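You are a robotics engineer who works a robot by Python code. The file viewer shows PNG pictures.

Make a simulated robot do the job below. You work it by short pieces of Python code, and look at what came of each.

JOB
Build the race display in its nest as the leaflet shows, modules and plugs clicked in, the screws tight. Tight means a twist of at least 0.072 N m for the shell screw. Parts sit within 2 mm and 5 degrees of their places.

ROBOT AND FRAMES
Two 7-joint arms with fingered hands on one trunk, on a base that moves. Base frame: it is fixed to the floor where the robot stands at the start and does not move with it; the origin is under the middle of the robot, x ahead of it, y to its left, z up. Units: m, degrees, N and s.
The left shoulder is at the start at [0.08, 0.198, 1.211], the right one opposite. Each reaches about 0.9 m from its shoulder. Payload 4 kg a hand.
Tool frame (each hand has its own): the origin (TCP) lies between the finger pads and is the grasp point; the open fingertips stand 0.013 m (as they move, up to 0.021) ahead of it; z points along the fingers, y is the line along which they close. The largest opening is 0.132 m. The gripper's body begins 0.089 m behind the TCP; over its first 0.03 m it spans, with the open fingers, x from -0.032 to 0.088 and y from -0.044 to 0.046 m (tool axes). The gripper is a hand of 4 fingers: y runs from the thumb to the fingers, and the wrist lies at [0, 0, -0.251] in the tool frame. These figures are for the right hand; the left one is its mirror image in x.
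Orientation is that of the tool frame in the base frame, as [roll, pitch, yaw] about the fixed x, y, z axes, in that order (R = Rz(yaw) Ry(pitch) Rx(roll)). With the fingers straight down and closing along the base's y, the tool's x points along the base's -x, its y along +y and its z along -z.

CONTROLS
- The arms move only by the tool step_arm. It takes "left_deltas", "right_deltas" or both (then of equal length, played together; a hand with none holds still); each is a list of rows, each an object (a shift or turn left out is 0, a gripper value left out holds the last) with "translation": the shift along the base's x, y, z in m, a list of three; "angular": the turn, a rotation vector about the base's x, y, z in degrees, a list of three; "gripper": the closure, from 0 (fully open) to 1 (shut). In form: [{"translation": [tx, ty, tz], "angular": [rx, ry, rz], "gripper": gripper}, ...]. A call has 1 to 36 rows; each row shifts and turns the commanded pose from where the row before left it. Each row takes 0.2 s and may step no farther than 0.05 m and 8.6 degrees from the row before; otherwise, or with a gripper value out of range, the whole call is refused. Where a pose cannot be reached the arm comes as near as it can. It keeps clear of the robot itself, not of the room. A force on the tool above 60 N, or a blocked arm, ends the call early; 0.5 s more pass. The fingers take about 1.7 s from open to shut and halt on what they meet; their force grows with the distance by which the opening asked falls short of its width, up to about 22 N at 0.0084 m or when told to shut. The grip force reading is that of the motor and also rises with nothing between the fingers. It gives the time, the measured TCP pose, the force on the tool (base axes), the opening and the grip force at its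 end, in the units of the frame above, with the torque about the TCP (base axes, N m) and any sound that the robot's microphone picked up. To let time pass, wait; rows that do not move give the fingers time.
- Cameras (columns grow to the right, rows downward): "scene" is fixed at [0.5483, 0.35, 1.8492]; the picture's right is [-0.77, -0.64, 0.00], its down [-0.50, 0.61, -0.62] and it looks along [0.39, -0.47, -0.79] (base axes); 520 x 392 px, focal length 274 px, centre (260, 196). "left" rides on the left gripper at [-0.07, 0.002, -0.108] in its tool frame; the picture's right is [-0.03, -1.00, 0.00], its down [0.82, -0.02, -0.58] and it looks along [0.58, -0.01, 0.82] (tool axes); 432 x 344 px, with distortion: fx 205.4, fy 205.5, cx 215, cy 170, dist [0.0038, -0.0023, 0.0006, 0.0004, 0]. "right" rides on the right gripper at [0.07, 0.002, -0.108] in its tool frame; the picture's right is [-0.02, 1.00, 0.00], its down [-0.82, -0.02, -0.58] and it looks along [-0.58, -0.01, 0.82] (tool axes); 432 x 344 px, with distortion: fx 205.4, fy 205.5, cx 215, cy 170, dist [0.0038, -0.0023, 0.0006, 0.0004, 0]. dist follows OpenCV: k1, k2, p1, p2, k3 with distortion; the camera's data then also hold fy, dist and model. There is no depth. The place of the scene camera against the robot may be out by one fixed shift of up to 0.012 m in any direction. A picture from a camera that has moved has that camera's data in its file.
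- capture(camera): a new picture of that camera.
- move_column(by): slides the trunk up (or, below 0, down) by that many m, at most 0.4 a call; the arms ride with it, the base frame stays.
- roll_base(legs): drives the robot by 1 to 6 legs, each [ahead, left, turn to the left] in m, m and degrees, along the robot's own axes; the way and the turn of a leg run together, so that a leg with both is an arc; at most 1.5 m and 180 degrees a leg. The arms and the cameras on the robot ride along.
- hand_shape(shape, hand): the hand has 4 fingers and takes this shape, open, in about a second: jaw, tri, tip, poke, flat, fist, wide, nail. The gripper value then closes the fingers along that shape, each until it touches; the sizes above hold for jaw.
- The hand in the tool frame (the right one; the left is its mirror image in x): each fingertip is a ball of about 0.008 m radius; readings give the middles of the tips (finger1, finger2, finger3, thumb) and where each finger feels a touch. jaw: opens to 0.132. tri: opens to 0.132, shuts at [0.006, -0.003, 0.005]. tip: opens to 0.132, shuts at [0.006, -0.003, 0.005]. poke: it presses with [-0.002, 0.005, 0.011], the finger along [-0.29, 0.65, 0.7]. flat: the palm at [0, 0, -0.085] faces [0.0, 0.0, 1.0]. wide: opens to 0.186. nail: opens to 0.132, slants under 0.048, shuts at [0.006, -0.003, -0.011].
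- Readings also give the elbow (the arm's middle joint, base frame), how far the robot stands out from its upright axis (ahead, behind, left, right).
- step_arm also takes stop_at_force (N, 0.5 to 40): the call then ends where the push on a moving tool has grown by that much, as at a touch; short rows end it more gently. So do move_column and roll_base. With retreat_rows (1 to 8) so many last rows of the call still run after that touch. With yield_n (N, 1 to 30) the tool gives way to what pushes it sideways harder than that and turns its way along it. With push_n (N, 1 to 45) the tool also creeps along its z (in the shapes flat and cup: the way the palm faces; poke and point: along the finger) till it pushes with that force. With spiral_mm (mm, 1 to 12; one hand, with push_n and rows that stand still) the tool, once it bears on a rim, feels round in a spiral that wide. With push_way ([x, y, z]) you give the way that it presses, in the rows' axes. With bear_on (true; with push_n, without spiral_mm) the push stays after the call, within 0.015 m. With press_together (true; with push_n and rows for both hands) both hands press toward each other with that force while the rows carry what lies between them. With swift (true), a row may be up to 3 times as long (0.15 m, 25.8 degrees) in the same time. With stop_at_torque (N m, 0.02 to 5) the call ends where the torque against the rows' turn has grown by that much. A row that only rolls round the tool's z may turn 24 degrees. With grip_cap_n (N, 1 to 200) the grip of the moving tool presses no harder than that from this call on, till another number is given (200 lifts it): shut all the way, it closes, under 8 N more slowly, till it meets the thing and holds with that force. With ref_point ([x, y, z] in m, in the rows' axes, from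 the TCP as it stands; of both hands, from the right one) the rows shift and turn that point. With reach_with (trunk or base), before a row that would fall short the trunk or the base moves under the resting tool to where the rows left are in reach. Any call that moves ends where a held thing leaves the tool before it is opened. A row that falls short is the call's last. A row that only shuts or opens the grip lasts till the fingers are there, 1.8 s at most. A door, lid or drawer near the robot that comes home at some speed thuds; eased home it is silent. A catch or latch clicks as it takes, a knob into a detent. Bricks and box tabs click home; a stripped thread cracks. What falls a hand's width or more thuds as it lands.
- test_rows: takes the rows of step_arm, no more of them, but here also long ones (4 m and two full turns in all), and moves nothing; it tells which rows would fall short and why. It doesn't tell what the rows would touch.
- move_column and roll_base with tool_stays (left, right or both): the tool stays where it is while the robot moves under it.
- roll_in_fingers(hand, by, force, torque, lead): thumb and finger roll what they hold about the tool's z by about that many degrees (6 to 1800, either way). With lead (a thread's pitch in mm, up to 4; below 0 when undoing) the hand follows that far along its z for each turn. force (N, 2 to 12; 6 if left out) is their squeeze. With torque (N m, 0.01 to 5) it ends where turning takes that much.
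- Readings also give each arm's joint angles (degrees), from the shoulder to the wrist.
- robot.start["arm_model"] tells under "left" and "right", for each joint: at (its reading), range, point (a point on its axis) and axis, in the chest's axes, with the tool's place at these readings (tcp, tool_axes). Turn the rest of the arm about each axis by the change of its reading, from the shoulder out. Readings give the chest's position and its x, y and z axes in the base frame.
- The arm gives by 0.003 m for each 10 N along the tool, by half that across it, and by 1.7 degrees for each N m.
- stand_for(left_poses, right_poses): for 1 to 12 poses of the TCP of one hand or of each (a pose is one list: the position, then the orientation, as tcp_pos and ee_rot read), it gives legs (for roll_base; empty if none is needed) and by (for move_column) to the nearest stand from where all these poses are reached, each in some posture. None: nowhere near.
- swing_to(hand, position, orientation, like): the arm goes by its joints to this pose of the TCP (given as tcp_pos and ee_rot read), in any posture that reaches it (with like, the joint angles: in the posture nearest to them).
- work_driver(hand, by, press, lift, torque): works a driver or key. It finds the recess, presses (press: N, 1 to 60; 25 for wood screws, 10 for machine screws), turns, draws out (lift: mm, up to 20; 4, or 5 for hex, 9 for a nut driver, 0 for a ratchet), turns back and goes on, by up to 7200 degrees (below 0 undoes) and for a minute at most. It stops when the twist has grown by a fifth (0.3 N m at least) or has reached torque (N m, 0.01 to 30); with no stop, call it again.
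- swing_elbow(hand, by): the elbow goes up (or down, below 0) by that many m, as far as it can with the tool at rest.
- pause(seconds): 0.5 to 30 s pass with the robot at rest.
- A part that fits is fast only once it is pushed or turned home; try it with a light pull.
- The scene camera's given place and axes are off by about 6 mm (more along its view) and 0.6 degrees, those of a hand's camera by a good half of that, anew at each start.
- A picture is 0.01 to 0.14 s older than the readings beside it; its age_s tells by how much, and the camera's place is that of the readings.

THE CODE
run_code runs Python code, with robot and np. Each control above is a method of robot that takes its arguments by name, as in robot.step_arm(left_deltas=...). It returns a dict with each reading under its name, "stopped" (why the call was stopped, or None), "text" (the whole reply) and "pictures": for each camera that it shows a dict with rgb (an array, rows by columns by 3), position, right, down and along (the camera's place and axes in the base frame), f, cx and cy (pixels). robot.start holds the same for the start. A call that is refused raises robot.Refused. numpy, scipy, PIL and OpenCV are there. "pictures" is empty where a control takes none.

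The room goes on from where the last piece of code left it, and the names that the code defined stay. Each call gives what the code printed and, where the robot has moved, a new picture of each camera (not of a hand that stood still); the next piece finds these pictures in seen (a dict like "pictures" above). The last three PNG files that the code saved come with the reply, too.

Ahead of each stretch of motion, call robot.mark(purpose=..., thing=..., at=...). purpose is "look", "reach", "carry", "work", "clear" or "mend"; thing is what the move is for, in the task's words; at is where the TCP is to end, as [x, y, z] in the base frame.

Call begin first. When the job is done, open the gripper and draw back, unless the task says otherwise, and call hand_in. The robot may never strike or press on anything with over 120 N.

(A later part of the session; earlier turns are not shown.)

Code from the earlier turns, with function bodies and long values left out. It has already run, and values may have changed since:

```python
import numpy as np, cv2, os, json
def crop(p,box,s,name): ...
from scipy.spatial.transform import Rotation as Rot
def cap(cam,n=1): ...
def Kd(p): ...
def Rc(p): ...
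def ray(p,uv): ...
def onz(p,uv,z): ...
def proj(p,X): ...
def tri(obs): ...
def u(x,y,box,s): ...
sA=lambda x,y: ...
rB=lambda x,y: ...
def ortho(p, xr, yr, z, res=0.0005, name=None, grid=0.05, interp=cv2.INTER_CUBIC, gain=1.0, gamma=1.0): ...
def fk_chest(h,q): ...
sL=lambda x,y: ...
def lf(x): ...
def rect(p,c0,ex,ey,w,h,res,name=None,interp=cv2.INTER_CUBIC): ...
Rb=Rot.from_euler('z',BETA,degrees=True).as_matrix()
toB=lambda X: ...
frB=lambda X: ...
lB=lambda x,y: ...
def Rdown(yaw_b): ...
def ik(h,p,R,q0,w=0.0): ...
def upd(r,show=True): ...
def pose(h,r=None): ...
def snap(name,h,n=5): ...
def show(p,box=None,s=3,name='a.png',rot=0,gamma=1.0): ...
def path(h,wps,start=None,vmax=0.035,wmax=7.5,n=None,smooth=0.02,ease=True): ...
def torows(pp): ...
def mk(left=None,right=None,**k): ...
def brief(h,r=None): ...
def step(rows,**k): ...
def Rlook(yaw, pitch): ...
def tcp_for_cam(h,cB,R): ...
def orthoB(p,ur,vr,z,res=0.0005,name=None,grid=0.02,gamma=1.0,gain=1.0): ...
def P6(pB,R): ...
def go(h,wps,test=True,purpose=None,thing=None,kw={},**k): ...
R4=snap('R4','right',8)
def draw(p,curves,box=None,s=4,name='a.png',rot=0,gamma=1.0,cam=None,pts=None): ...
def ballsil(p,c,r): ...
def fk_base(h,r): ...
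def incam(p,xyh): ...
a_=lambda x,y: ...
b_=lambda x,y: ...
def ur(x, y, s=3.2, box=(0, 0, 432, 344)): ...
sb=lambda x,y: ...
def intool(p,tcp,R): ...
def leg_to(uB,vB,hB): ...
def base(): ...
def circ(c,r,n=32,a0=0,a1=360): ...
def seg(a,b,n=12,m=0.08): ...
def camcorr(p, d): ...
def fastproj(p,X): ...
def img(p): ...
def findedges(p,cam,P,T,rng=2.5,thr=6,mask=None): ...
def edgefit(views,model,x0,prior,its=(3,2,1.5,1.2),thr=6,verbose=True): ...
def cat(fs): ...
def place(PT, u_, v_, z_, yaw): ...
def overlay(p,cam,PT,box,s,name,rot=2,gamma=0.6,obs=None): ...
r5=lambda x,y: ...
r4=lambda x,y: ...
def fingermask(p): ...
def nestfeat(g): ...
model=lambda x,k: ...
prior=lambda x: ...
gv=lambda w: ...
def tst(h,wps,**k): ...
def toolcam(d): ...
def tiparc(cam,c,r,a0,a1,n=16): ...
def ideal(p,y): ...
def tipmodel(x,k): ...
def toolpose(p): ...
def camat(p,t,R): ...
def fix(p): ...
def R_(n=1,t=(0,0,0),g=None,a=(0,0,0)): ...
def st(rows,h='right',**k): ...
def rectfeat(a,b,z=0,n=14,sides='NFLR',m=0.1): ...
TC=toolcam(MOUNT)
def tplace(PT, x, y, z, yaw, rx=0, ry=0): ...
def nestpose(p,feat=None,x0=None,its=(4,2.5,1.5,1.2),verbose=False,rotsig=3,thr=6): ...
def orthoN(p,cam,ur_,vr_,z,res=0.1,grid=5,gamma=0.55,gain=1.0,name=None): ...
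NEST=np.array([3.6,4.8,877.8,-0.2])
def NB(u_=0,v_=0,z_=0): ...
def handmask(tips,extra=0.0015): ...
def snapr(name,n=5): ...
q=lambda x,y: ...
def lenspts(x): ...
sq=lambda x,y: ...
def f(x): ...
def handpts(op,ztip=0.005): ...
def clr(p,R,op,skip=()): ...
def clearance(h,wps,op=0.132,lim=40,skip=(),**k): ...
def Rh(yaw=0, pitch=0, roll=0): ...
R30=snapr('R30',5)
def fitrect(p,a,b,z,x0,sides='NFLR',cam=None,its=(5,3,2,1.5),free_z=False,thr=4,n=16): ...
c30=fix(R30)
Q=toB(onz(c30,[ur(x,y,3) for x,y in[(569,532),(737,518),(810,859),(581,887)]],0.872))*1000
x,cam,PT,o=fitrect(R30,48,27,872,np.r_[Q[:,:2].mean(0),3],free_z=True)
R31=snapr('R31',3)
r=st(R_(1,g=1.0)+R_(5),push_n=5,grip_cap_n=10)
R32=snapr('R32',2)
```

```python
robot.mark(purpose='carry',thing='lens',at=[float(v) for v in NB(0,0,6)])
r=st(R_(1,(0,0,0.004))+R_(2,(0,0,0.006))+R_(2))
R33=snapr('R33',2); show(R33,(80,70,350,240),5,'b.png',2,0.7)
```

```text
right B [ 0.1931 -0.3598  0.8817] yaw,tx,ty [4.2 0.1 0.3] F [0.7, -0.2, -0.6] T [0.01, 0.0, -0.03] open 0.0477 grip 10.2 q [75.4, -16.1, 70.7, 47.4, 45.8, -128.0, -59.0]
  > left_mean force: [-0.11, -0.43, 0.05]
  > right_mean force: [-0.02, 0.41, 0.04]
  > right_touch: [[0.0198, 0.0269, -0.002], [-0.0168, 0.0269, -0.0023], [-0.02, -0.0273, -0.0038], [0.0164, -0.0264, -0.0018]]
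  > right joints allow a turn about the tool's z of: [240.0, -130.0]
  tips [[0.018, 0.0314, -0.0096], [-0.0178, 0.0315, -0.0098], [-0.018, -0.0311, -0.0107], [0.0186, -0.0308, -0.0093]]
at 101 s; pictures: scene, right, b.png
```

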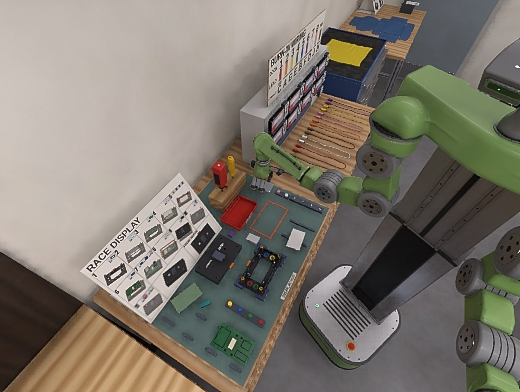

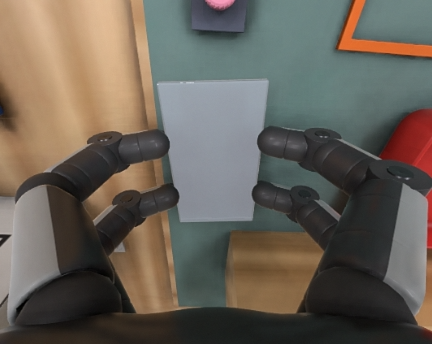

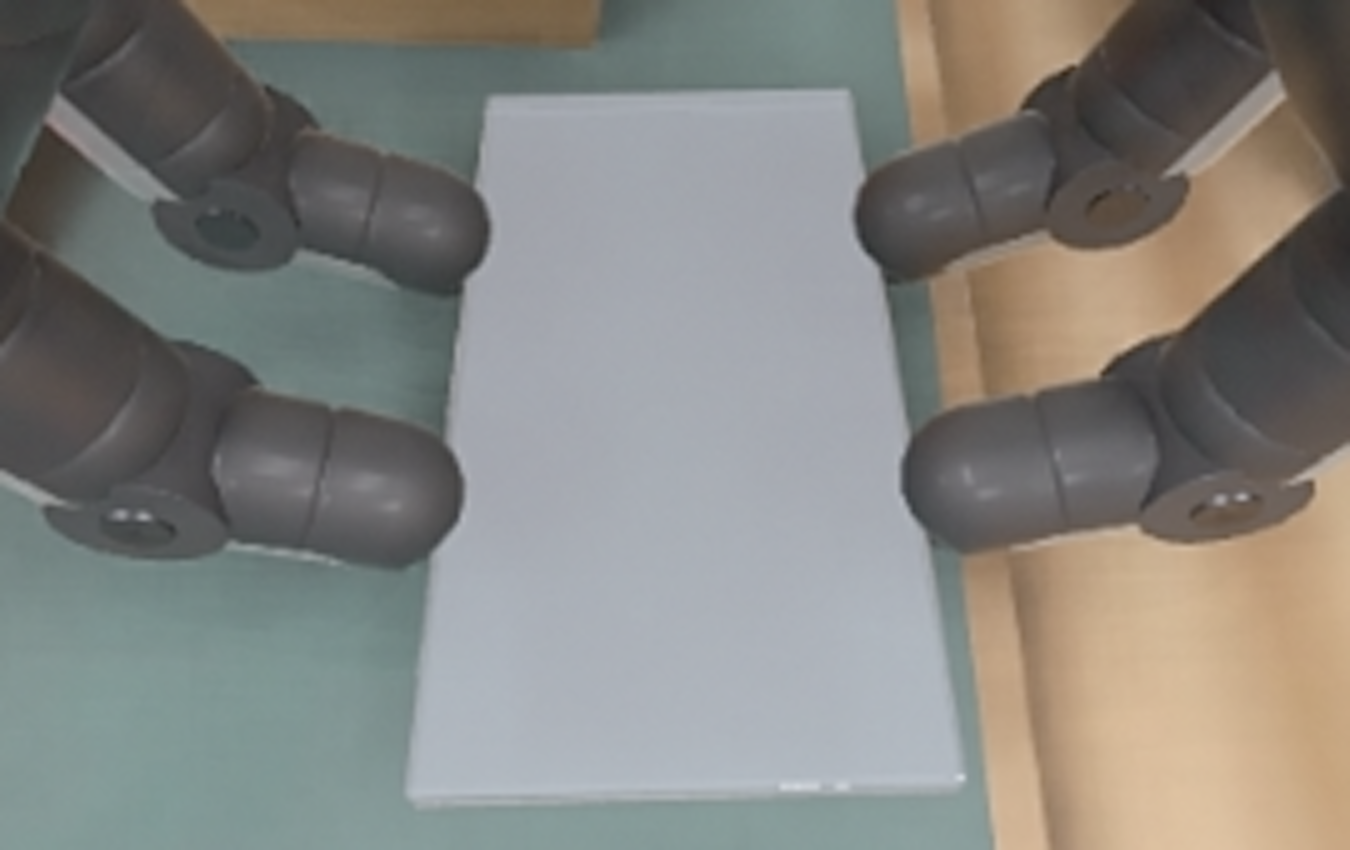

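```python
def fithand(p,feat,x0,sig=(5,3,1.5,3,1,1),its=(4,2.5,1.5,1.2),thr=4):
    model=lambda x,k:tplace(feat,*x)
    x,sd,obs=edgefit([(p,lambda x:TC)],model,x0,lambda x:(x-x0)/np.array(sig),its=its,thr=thr)
    return x,sd,model(x,0),obs[0]
LF_=rectfeat(48,27,0,24,m=0.04)
x,sd,PT,o=fithand(R33,LF_,np.array([0,0,-3.5,0,0,0.])); print(x,sd); HL=x
def tcp_for(hx,target,yaw):  # hx: part pose in the tool; target: where its origin shall be; yaw: its bench yaw
    R=Rdown(yaw-hx[3]); return target-R@(np.array(hx[:3])/1000),R
t,R=tcp_for(HL,NB(0,0,30),90+NEST[3])
wps=[(frB([0.175,-0.335,0.918]),Rdown(10)),(frB([0.09,-0.19,0.922]),Rdown(50)),(t+Rb@[0.008,-0.02,0.024],Rdown(88)),(t+[0,0,0.015],R),(t,R)]
r=go('right',wps,purpose='carry',thing='lens',vmax=0.02,wmax=5,smooth=0.02)
R34=snapr('R34',8)
c,x,sd,o,PT=nestpose(R34,verbose=True); print(Rb.T@x[:3],Rb.T@x[3:],sd)
overlay(R34,c,PT,(60,0,380,280),4,'a.png',obs=o);
```

```text
view 0 n 72 / 96 med px 0.14
[-0.2429  0.2694 -3.2426 -0.1839 -0.111  -2.1762] [0.0988 0.0996 0.239  0.1533 0.4484 0.2299]
STOPPED: stopped in row 13 (right hand): the arm was blocked (arm near the robot's body); the commanded pose is now the measured one
right B [ 0.0993 -0.2054  0.9213] yaw,tx,ty [46.1  0.1 -0.4] F [0.0, 0.1, 0.2] T [-0.01, -0.03, -0.02] open 0.0484 grip 9.7 q [51.0, -43.8, 85.3, 66.9, 52.9, -138.3, -69.2]
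  > right_touch: [[0.0195, 0.0271, -0.0017], [-0.0167, 0.0274, -0.0016], [-0.0206, -0.0274, -0.0034], [0.0175, -0.0254, -0.0032]]
  > right joints allow a turn about the tool's z of: [10.0, -120.0]
  > stops so far: 1
  > stopped in row 13 (right hand): the arm was blocked (arm near the robot's body); the commanded pose is now the measured one
view 0 n 12 / 304 med px 0.18
[-0.2309  0.4431  0.2761] [ 0.0683 -0.0036  0.0515] [1.225  2.1383 1.8406 2.9111 2.9551 2.9418]
at 104 s; pictures: scene, right, a.png
```

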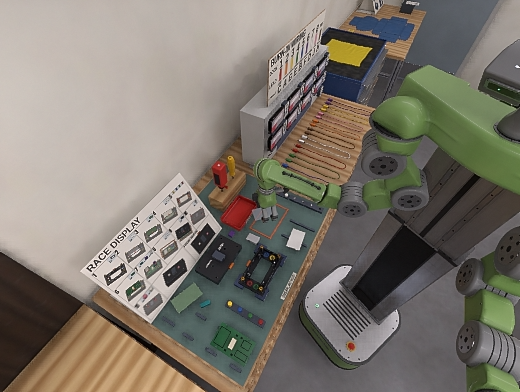

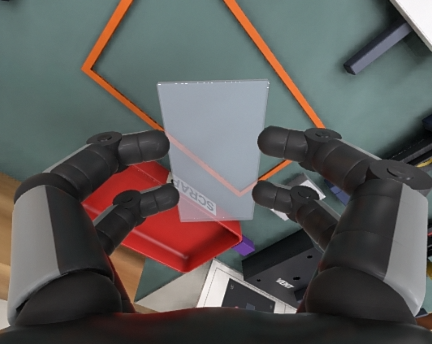

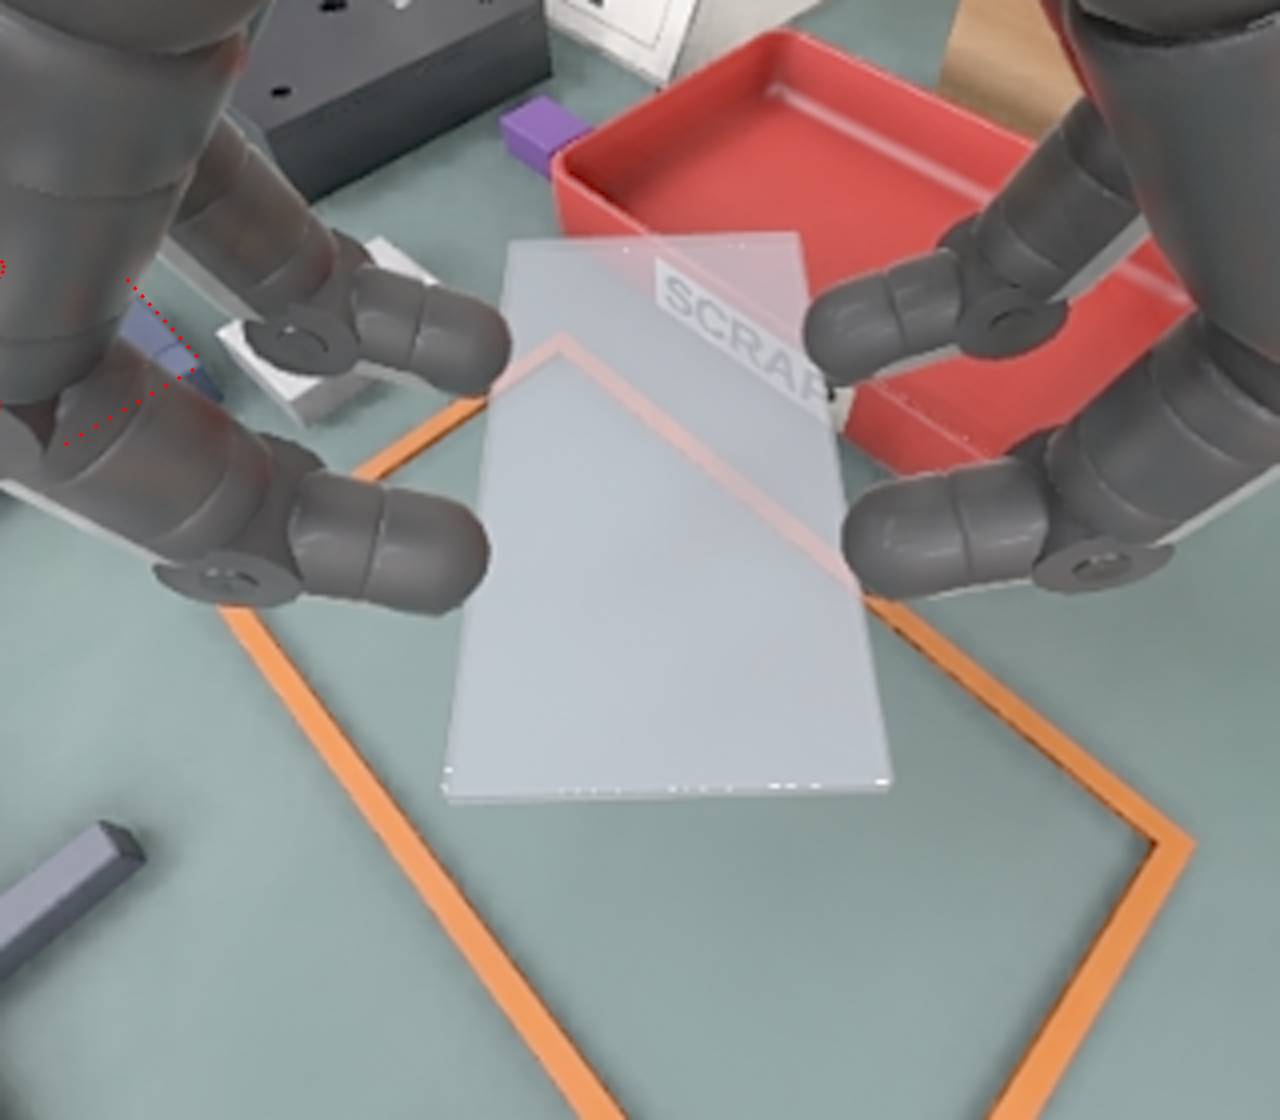

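```python
lg=leg_to(-0.428,0.125,0); print(lg)
robot.mark(purpose='carry',thing='lens',at=[float(v) for v in NB(0,0,6)])
r=upd(robot.roll_base(legs=[lg],tool_stays='right')); base(); brief('right'); brief('left'); print(r['time'],r.get('right_touch'))
```

```text
[0.2255153017673791, 0.3508799980632646, -64.80000000000001]
base B [-0.419   0.1204] head -0.7 R shoulder [-0.3423 -0.0765  1.3342]
right B [ 0.1036 -0.2093  0.9209] yaw,tx,ty [45.3  0.2 -0.2] F [0.1, 0.3, -0.8] T [0.01, -0.01, 0.02] open 0.0494 grip 10.1 q [16.5, -2.1, 64.9, 43.9, 50.8, -135.2, -101.5]
left B [0.0608 0.5151 1.0319] yaw,tx,ty [89.4  0.4  0.3] F [-0.3, 0.9, -0.3] T [-0.01, -0.01, 0.01] open 0.1318 grip 0.0 q [26.4, -5.6, 87.0, 35.7, 109.1, 159.8, -97.0]
113.7 [[0.0193, 0.0267, -0.0024], [-0.0168, 0.0268, -0.0015], [-0.0197, -0.0272, -0.0018], [0.0179, -0.0274, -0.0015]]
at 114 s; pictures: scene, right, left
```

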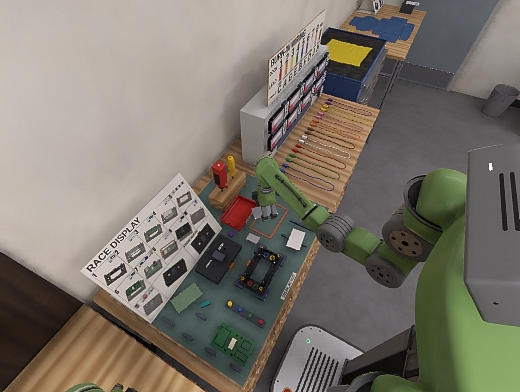

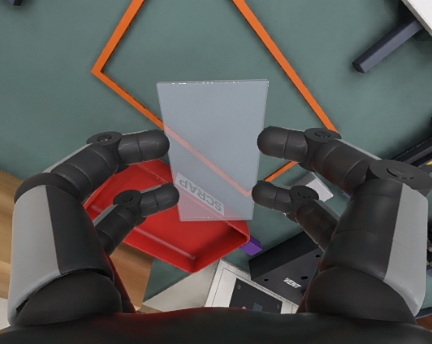

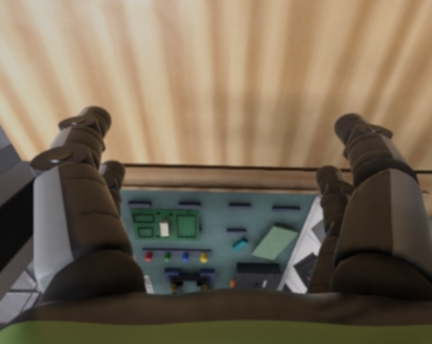

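```python
wps=[(t+Rb@[0.012,-0.03,0.022],Rdown(85)),(t+[0,0,0.015],R),(t,R)]
r=go('right',wps,purpose='carry',thing='lens',vmax=0.02,wmax=5,smooth=0.012)
R35=snapr('R35',8)
c,x,sd,o,PT=nestpose(R35,verbose=True,its=(6,4,2.5,1.5,1.2)); print(Rb.T@x[:3],Rb.T@x[3:],sd)
overlay(R35,c,PT,(60,0,380,280),4,'a.png',obs=o);
```

```text
STOPPED: stopped in row 15 (right hand): the held thing left the tool; the commanded pose is now the measured one
right B [0.0039 0.005  0.9077] yaw,tx,ty [89.5  0.1  0.2] F [-0.6, 0.0, -0.5] T [-0.01, -0.01, -0.05] open 0.021 grip 0.0 q [-13.6, -32.3, 76.0, 65.0, 54.0, -139.8, -112.5]
  > right joints allow a turn about the tool's z of: [290.0, -80.0]
  > stops so far: 1
  > stopped in row 15 (right hand): the held thing left the tool; the commanded pose is now the measured one
view 0 n 172 / 304 med px 0.20
[ 0.4971  0.1351 -0.5452] [ 0.7209 -1.1256  0.1268] [0.2699 0.1601 0.1443 1.2182 2.0485 0.8995]
at 118 s; pictures: scene, right, a.png
```

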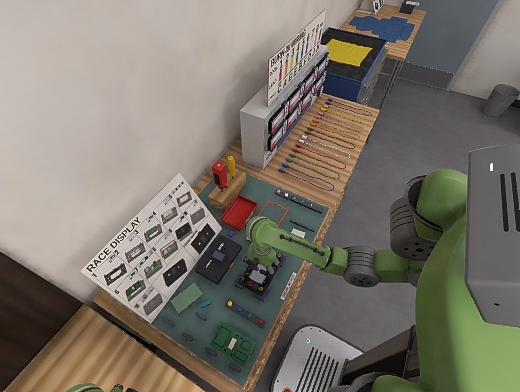

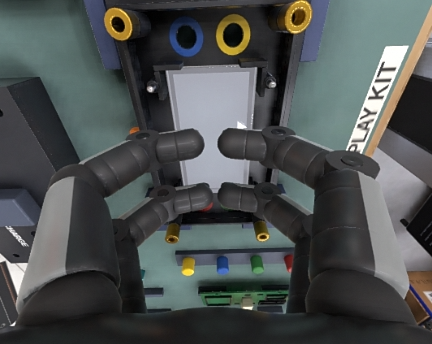

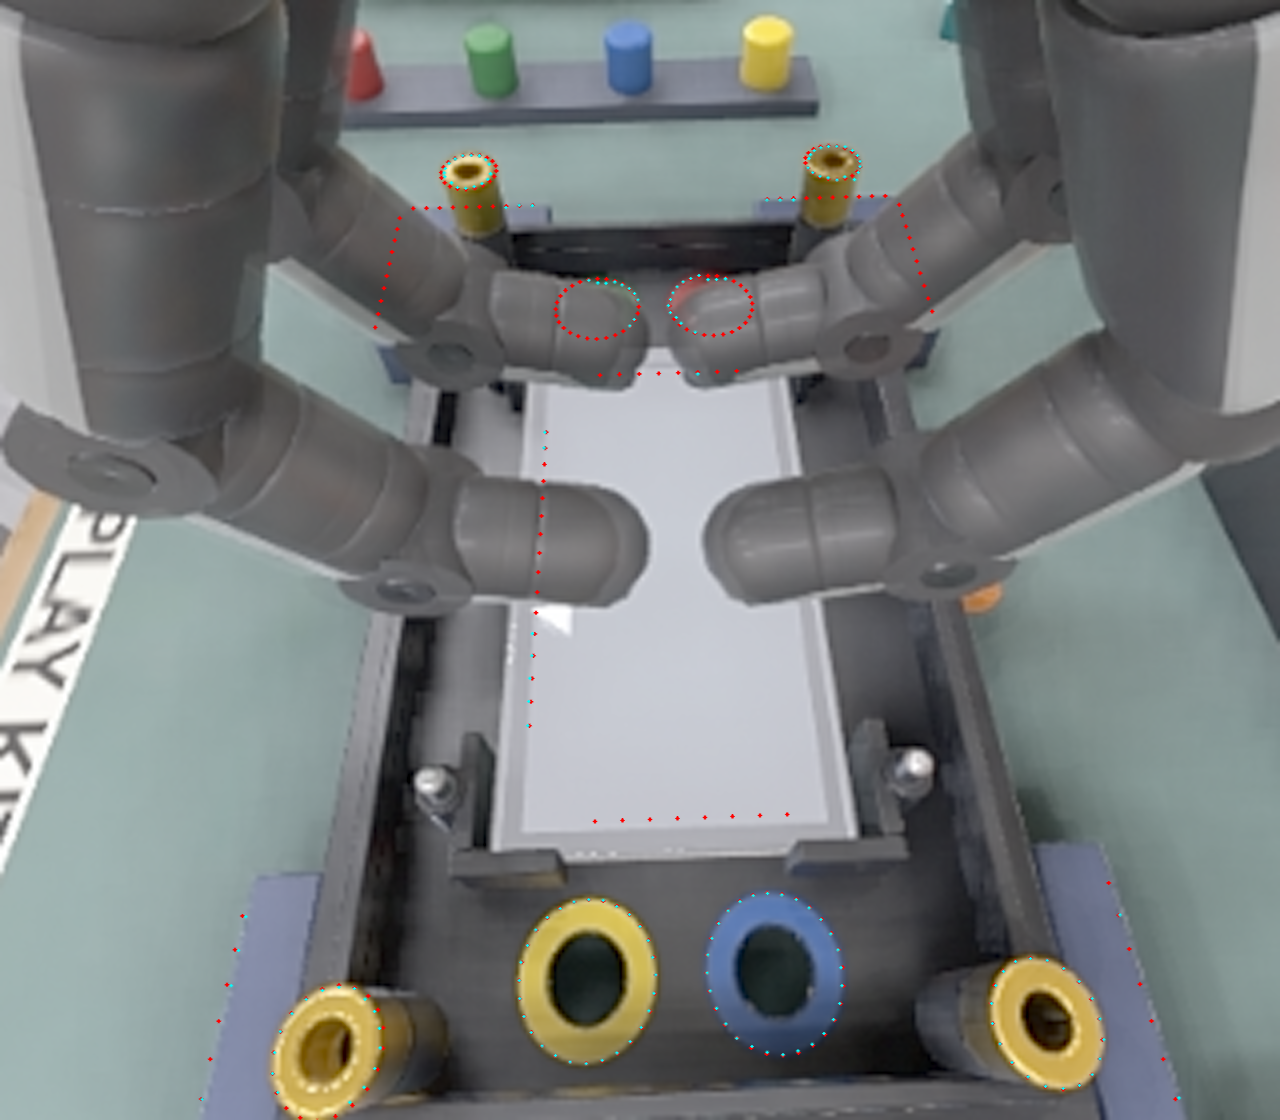

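```python
R36=snapr('R36',8); R36['mask']=handmask(np.array([[.018,.01,-.01],[-.018,.008,-.01],[-.018,-.008,-.01],[.018,-.01,-.01]]))
c,x,sd,o,PT=nestpose(R36,verbose=True,its=(4,2.5,1.5,1.2)); print(Rb.T@x[:3],Rb.T@x[3:],sd); R36['ncam']=c
def nplace(PT,u_,v_,z_,yaw,rx=0,ry=0):
    M=Rot.from_euler('xyz',[rx,ry,yaw],degrees=True).as_matrix(); return place((PT[0]@M.T+[u_,v_,z_],PT[1]@M.T),*NEST)
def fitnest(p,cam,feat,x0,sig=(3,3,3,3,3,3),its=(3,2,1.5,1.2),thr=4):
    x0=np.array(x0,float); model=lambda x,k:nplace(feat,*x)
    x,sd,obs=edgefit([(p,lambda x:cam)],model,x0,lambda x:(x-x0)/np.array(sig),its=its,thr=thr); return x,sd,model(x,0),obs[0]
F=cat([seg([-27,-33,0],[-27,33,0],24,0),seg([27,-33,0],[27,33,0],24,0),seg([-14,-48,0],[14,-48,0],10,0),seg([-8,48,0],[8,48,0],8,0)])
x,sd,PT,o=fitnest(R36,c,F,[0,0,3,0,0,0]); print(x,sd)
overlay(R36,c,PT,(110,30,320,240),6,'a.png',obs=o);
```

```text
view 0 n 129 / 304 med px 0.19
[ 0.5781  0.2101 -0.5485] [ 0.2977 -0.542  -1.4359] [0.2869 0.1745 0.149  1.3597 2.1902 1.2434]
view 0 n 26 / 66 med px 0.07
[-0.0291 -0.572   2.8566 -0.2204  0.2604 -0.2002] [0.2785 0.223  0.5265 0.2301 1.0753 2.7551]
at 118 s; pictures: a.png
```

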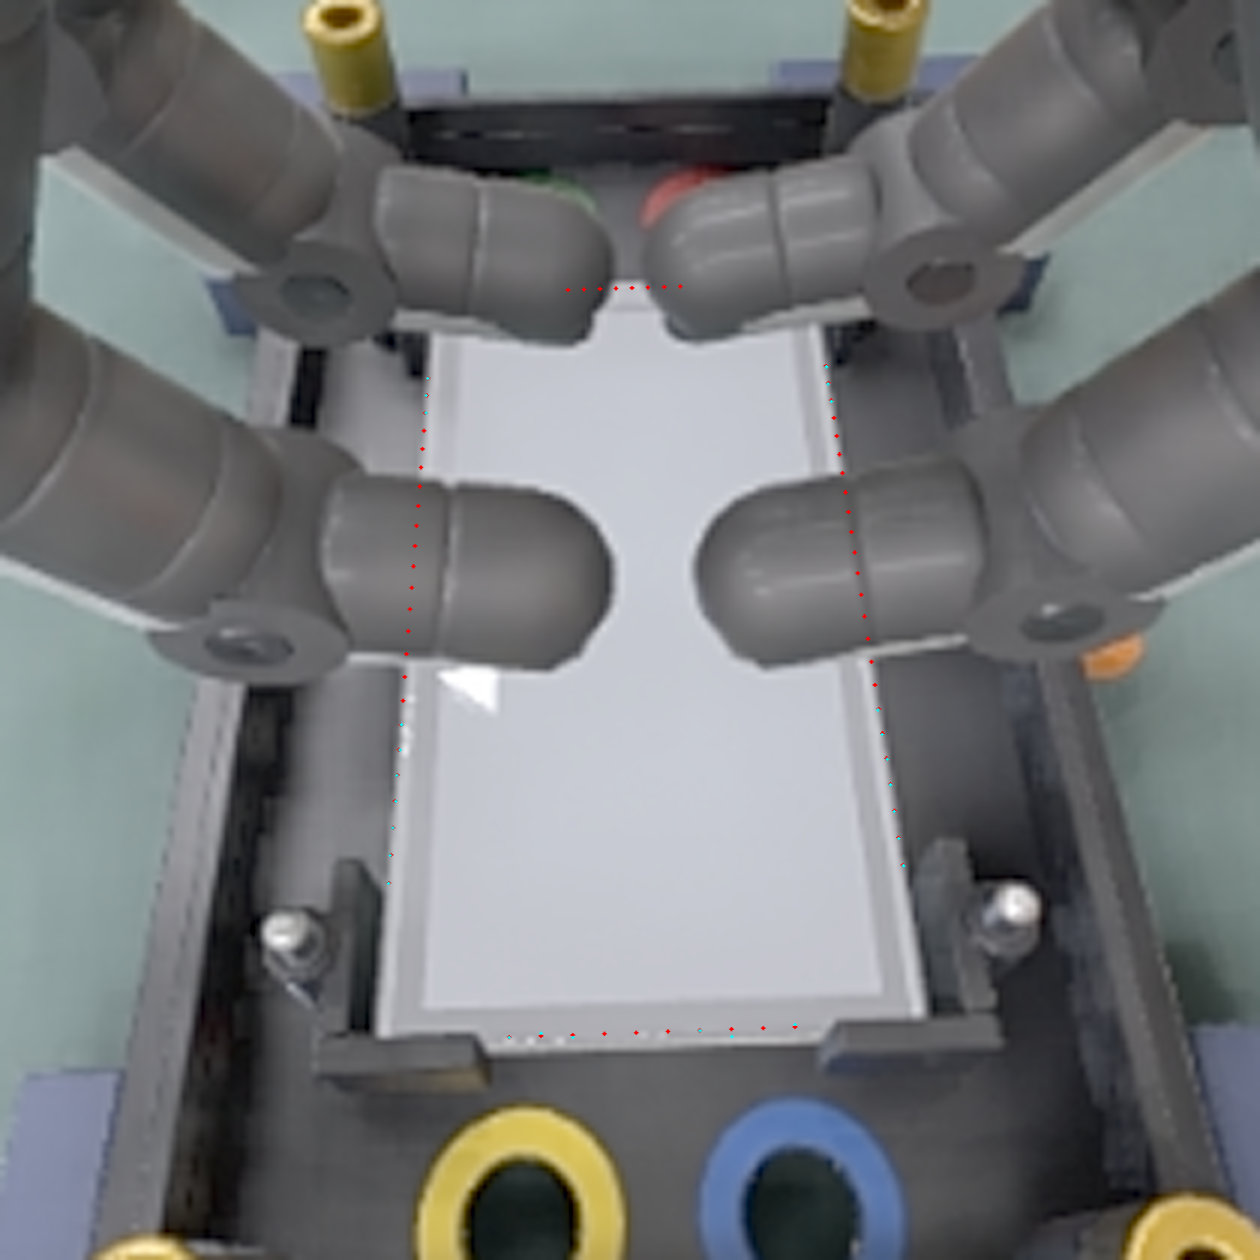

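```python
c4=fix(R4); Q=toB(onz(c4,[ur(395,493),ur(478,420),ur(649,493),ur(580,582)],0.875))*1000; print(Q,Q.mean(0))
d=Q[0]-Q[3]+Q[1]-Q[2]; yl=np.degrees(np.arctan2(-d[0],d[1])); print(yl,np.linalg.norm(Q[0]-Q[3]),np.linalg.norm(Q[0]-Q[1]))
cL=Q.mean(0)/1000
wps=[(frB([0.02,0.03,0.945]),Rdown(78),gv(0.108)),(frB([0.12,0.16,0.945]),Rdown(10)),(frB([cL[0]-0.008,cL[1],0.925]),Rdown(yl))]
print(clearance('right',wps,0.108))
r=go('right',wps,purpose='reach',thing='LCD',kw=dict(grip_cap_n=200),wmax=8)
R37=snapr('R37',6); show(R37,None,3.2,'a.png',2,0.7)
```

```text
[[179.4803 277.227  875.    ]
 [229.8798 257.9834 875.    ]
 [199.2813 166.4814 875.    ]
 [148.7692 183.4153 875.    ]] [189.3526 221.2768 875.    ]
-18.30638229523214 98.71077132193861 53.94836519929323
{'backshell': 19, 'mat': 26, 'leaflet': 27}
right B [0.1797 0.2193 0.9234] yaw,tx,ty [-17.8  -0.   -0.1] F [0.6, -0.2, 0.6] T [0.0, 0.0, -0.02] open 0.1074 grip 0.0 q [-30.1, 45.9, 33.9, 8.3, 33.7, -106.5, -8.5]
  > right joints allow a turn about the tool's z of: [180.0, -170.0]
  > stops so far: 1
at 122 s; pictures: scene, right, a.png
```

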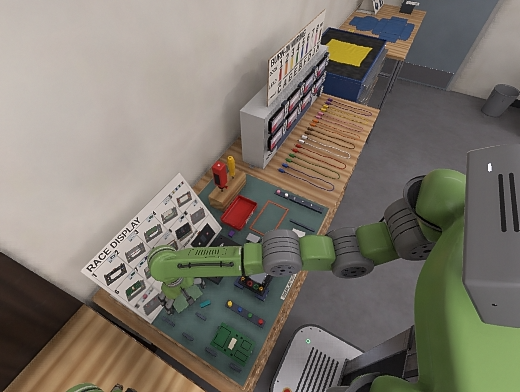

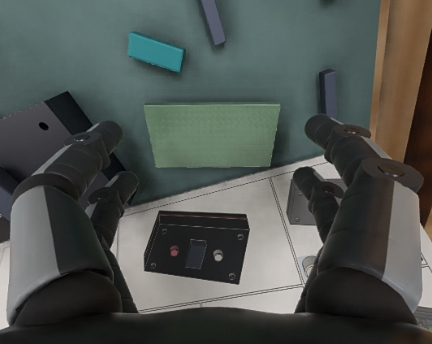

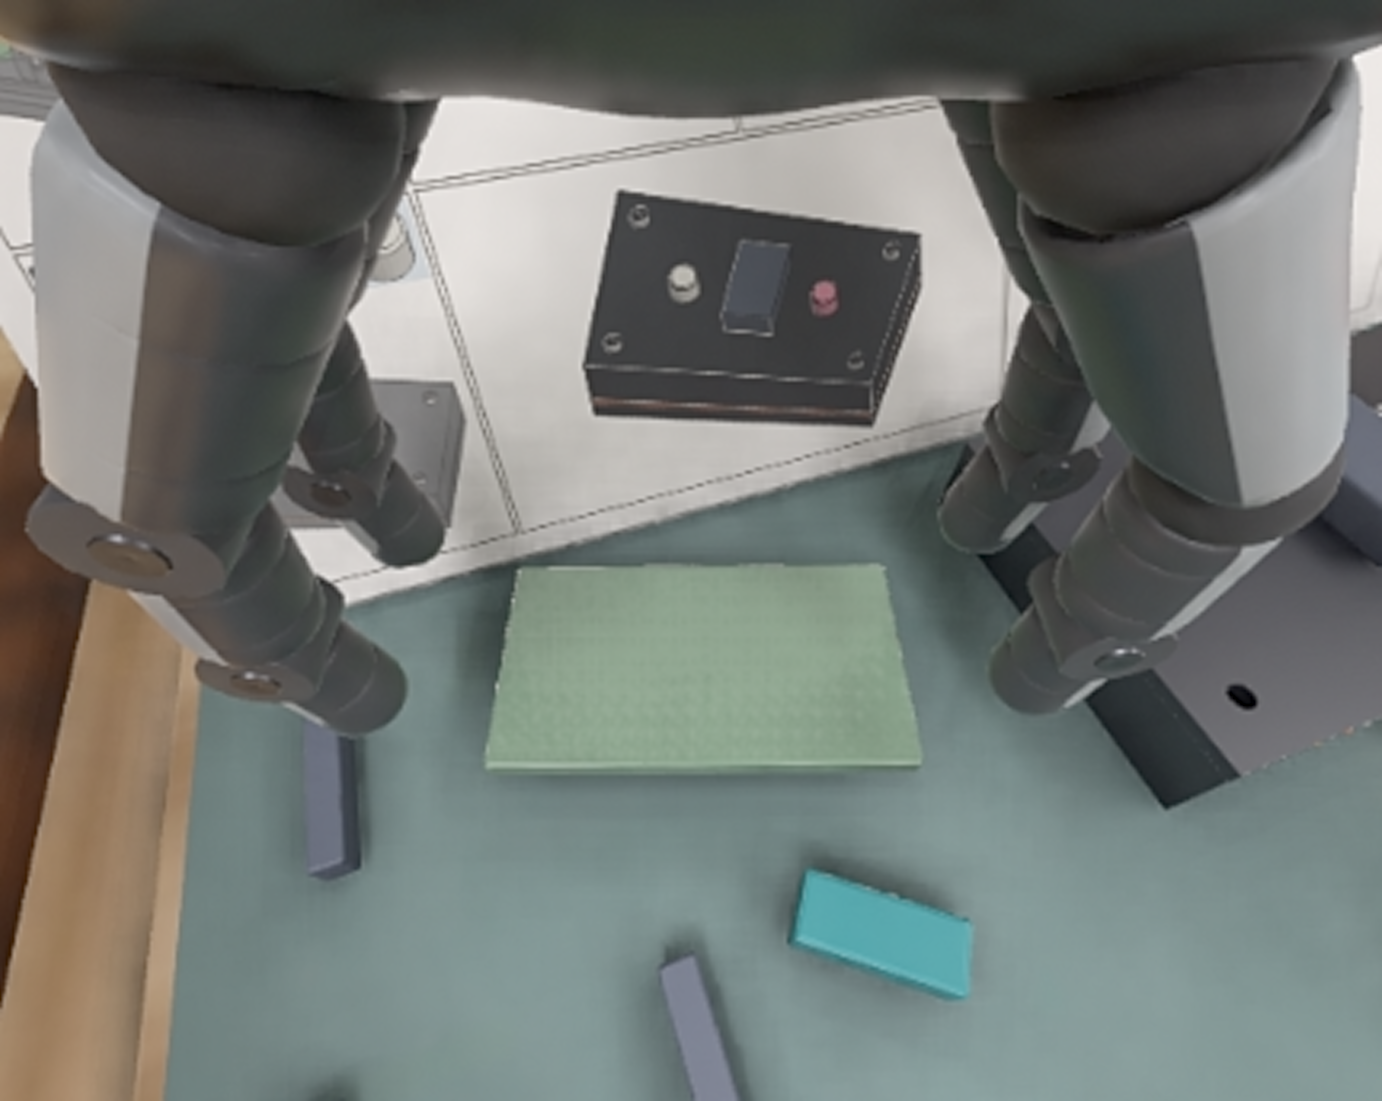

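```python
c37=fix(R37)
for a,b in[((395,493),(487,761)),((478,420),(518,568)),((649,493),(886,565)),((580,582),(920,758))]:
    X,e=tri([(c4,ur(*a)),(c37,ur(*b))]); print(toB(X)*1000,e)
def bplace(PT,u_,v_,z_,yaw,rx=0,ry=0):
    M=Rot.from_euler('xyz',[rx,ry,0],degrees=True).as_matrix(); return place((PT[0]@M.T,PT[1]@M.T),u_,v_,z_,yaw)
F=rectfeat(27,48,0,20)
x0=np.array([187,219,880,-18.3,0,0])
x,sd,obs=edgefit([(R37,lambda x:c37)],lambda x,k:bplace(F,*x),x0,lambda x:(x-x0)/10,its=(5,3,2,1.2),thr=4); print(x,sd); LCD=x
overlay(R37,c37,bplace(F,*x),(130,85,300,185),8,'a.png',obs=obs[0]); show(R4,(220,150,320,225),12,'b.png',2,0.7)
```

```text
[174.7121 272.1068 881.7299] [array([-0.1,  0.1]), array([ 0.08, -0.27])]
[227.1645 255.8256 878.2857] [array([-0.09,  0.21]), array([ 0.01, -0.39])]
[189.4115 163.4602 887.0144] [array([-0.02,  0.04]), array([ 0.  , -0.06])]
[142.5242 180.358  884.7386] [array([ 0.2 , -0.27]), array([-0.03,  0.59])]
view 0 n 73 / 80 med px 0.16
[181.0124 217.7483 886.8923 -18.3177   1.5824   2.4558] [0.1724 0.2098 0.2742 0.3727 0.8322 0.4092]
at 122 s; pictures: a.png, b.png
```

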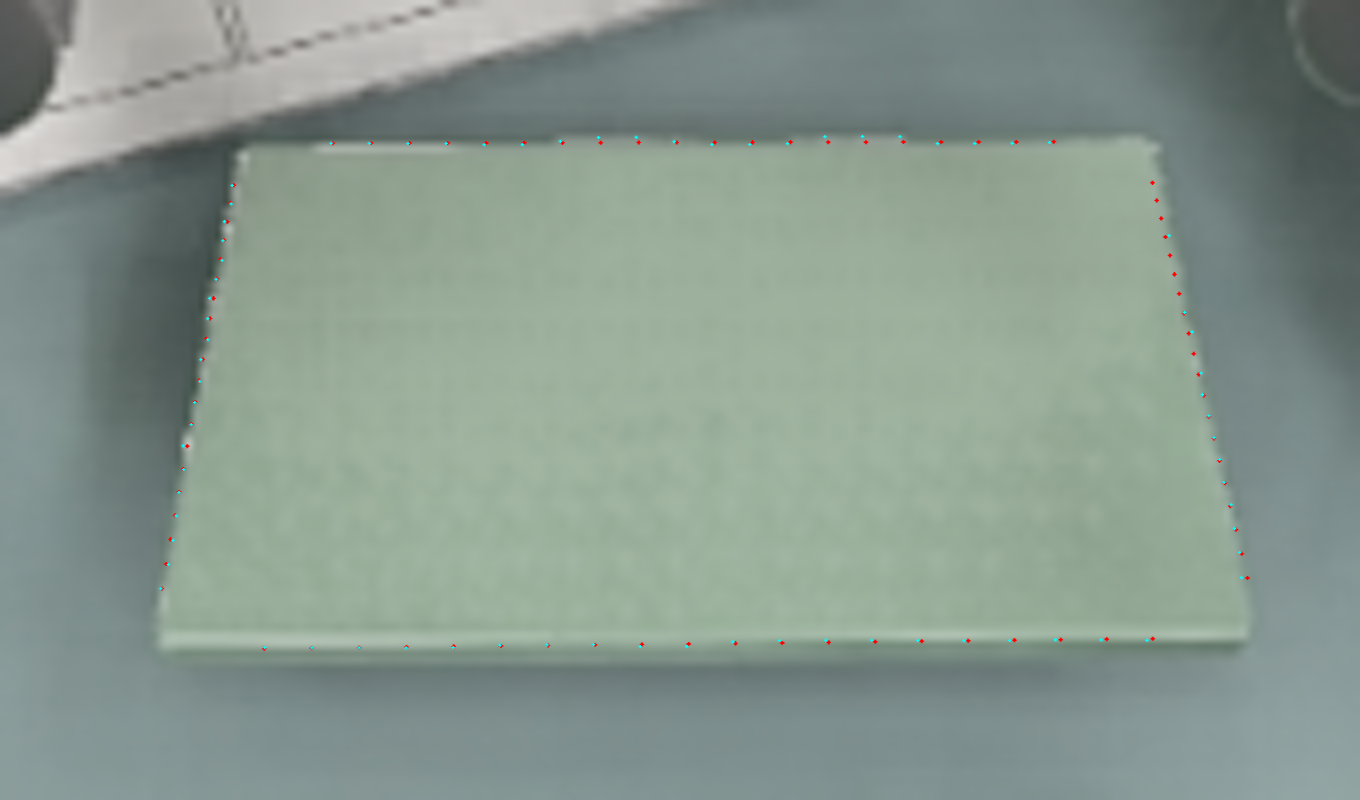

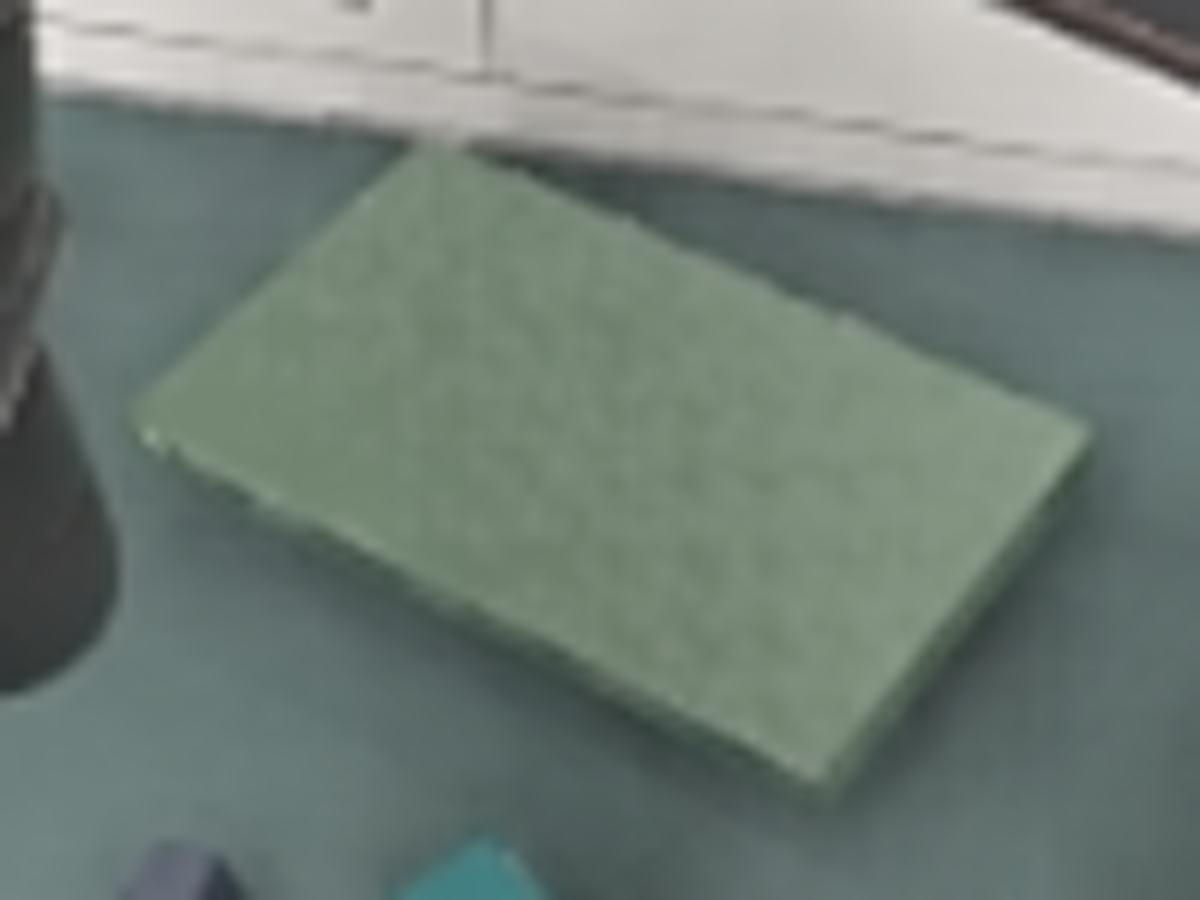

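```python
def lcdmodel(x,k):
    a,b,t_=x[6:9]
    F=cat([rectfeat(a,b,0,20,'FL'),rectfeat(a,b,-t_,20,'N'),rectfeat(a,b,0,20,'R')]+([rectfeat(a,b,0,20,'N')] if k==0 else []))
    return bplace(F,*x[:6])
x0=np.r_[183,218,884,-18.3,0,0,27.2,48.5,5,np.zeros(12)]
views=[(R37,lambda x:camcorr(c37,x[9:15]*1e-3)),(R4,lambda x:camcorr(c4,x[15:21]*1e-3))]
x,sd,obs=edgefit(views,lcdmodel,x0,lambda x:(x-x0)/np.r_[[10]*4,1,1,3,3,2,[.7,.7,.7,1.5,1.5,1.5]*2],its=(3,2,1.5,1.2),thr=3); print(x[:9],sd[:9])
overlay(R37,views[0][1](x),lcdmodel(x,0),(130,85,300,185),8,'a.png',obs=obs[0]); overlay(R4,views[1][1](x),lcdmodel(x,1),(220,150,320,225),12,'b.png',obs=obs[1])
for n,a,b in[('rail top far L',(400,604),(661,966)),('rail top far R',(418,607),(692,955)),('teal top',(458,627),(790,942)),('teal',(490,604),(808,870)),('teal',(541,665),(971,922)),('teal',(508,684),(964,994))]:
    X,e=tri([(c4,ur(*a)),(c37,ur(*b))]); print(n,toB(X)*1000,e)
```

```text
view 0 n 100 / 100 med px 0.15
view 1 n 80 / 80 med px 0.06
[181.3567 217.8807 885.2051 -18.9478   0.1278   0.0556  26.6743  48.5566   0.3566] [0.9499 0.6007 1.3544 0.1988 0.3794 0.5892 0.2777 0.413  0.4399]
rail top far L [124.17   247.0937 879.6411] [array([-0.15,  0.1 ]), array([ 0.1 , -0.37])]
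rail top far R [124.2973 240.541  878.6275] [array([ 0.15, -0.11]), array([-0.09,  0.38])]
teal top [119.3665 221.7314 878.5156] [array([-0.27,  0.23]), array([ 0.11, -0.73])]
teal [130.144  212.8897 879.9716] [array([-0.1,  0.1]), array([ 0.04, -0.28])]
teal [110.1729 185.902  878.4469] [array([-0.4 ,  0.42]), array([ 0.04, -1.12])]
teal [100.317  194.5118 880.0463] [array([-0.45,  0.41]), array([ 0.05, -1.26])]
at 122 s; pictures: a.png, b.png
```

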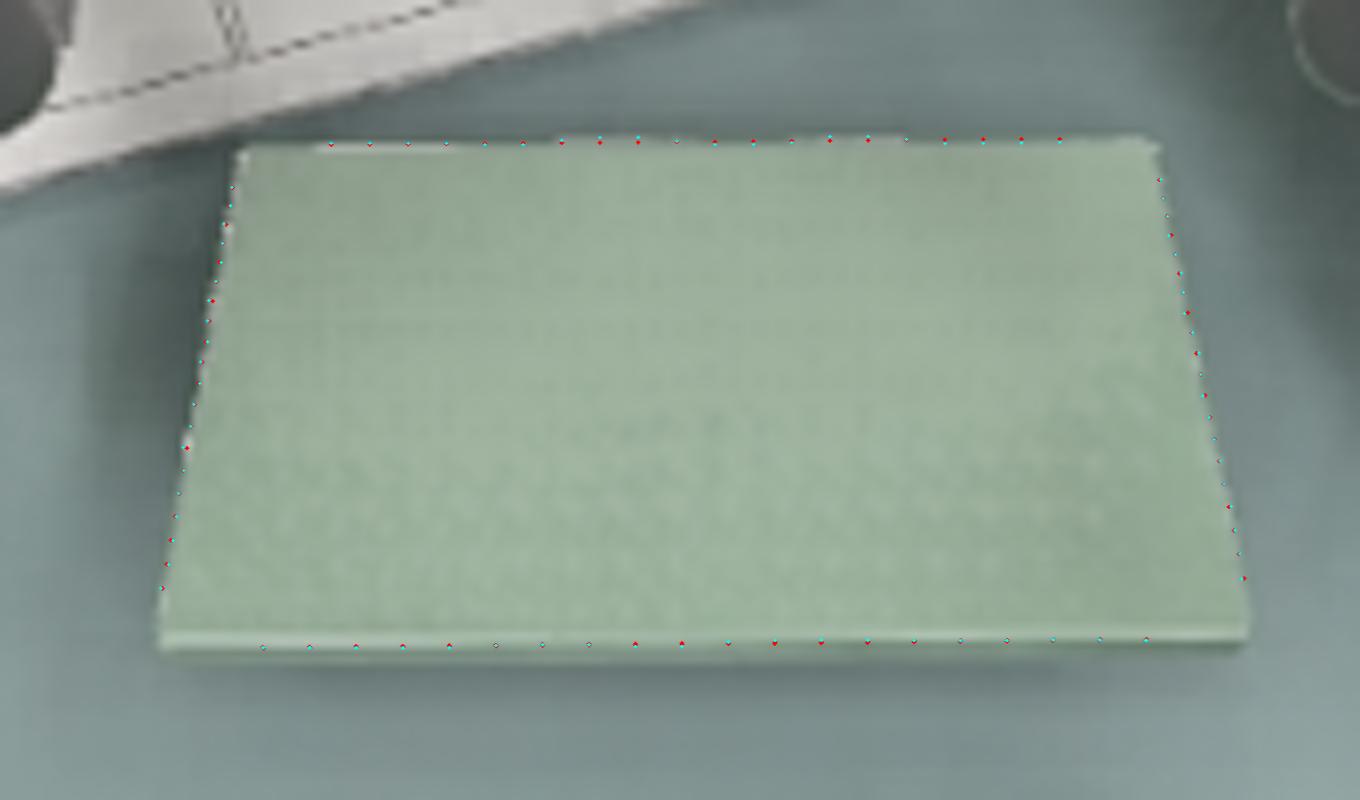

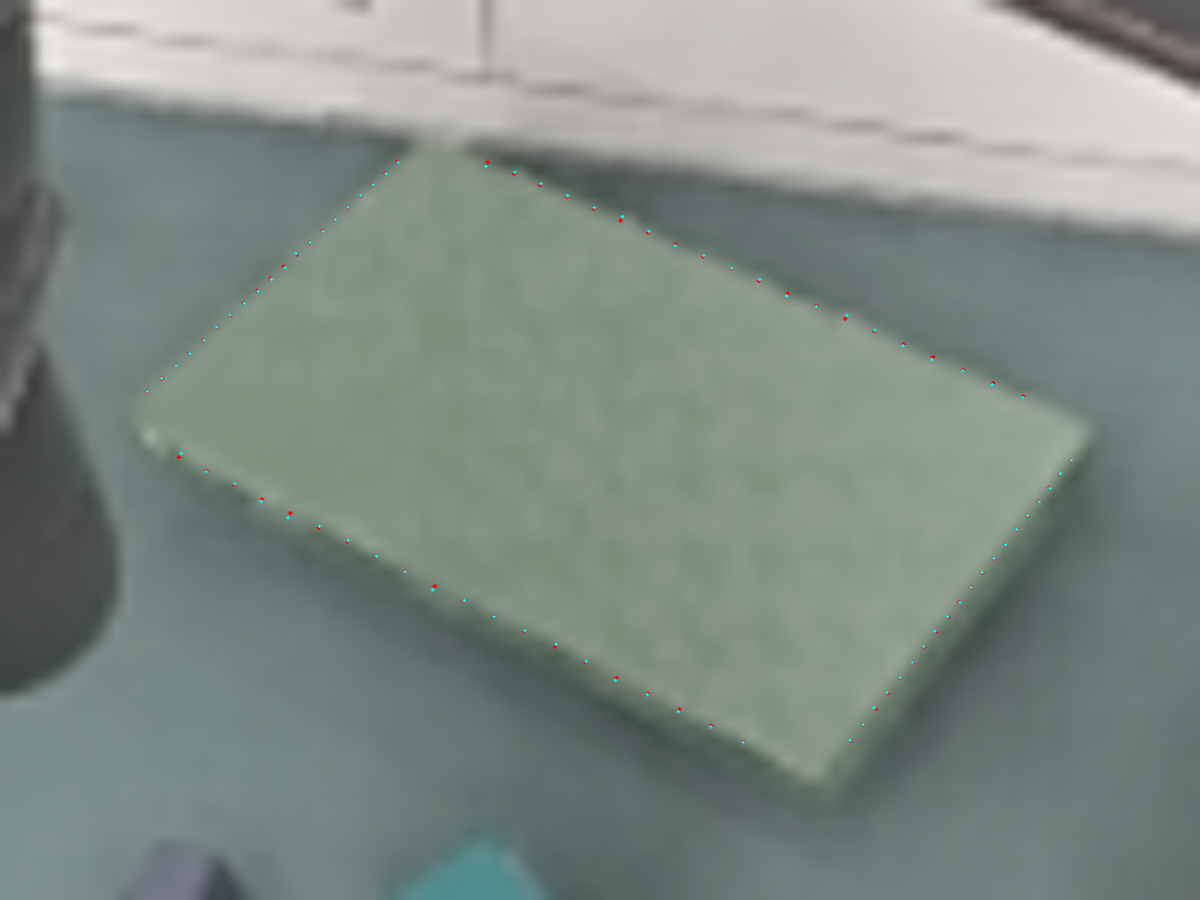

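```python
tg=frB([0.1812,0.2179,0.8888]); Rg=Rdown(-18.9)
print({k:round(v*1000) for k,v in clr(tg,Rg,0.107).items() if v<0.03})
r=go('right',[(tg+[0,0,0.012],Rg),(tg,Rg)],start=toolpose(R37),purpose='reach',thing='LCD',vmax=0.012)
R38=snapr('R38',3)
PF=rectfeat(26.7,48.3,0,20,m=0.05)
x,sd,PT,o=fithand(R38,PF,np.array([0,0,3.5,0,0,0.]),sig=(3,3,3,3,1,1)); print(x,sd)
overlay(R38,TC,PT,(90,90,340,230),5.5,'a.png',obs=o);
```

```text
{'backshell': 7, 'mat': 6, 'leaflet': 9}
right B [0.1815 0.2176 0.8888] yaw,tx,ty [-19.3  -0.3   0.3] F [0.2, -0.5, -0.1] T [0.03, -0.01, -0.01] open 0.1074 grip 0.1 q [-29.8, 49.5, 24.3, 10.2, 31.4, -101.5, -9.9]
  > right joints allow a turn about the tool's z of: [180.0, -160.0]
  > stops so far: 1
view 0 n 80 / 80 med px 0.13
[-0.3256  0.1269  3.3325 -0.138   0.0279  0.5128] [0.1113 0.1742 0.1503 0.2296 0.4498 0.2738]
at 123 s; pictures: scene, right, a.png
```

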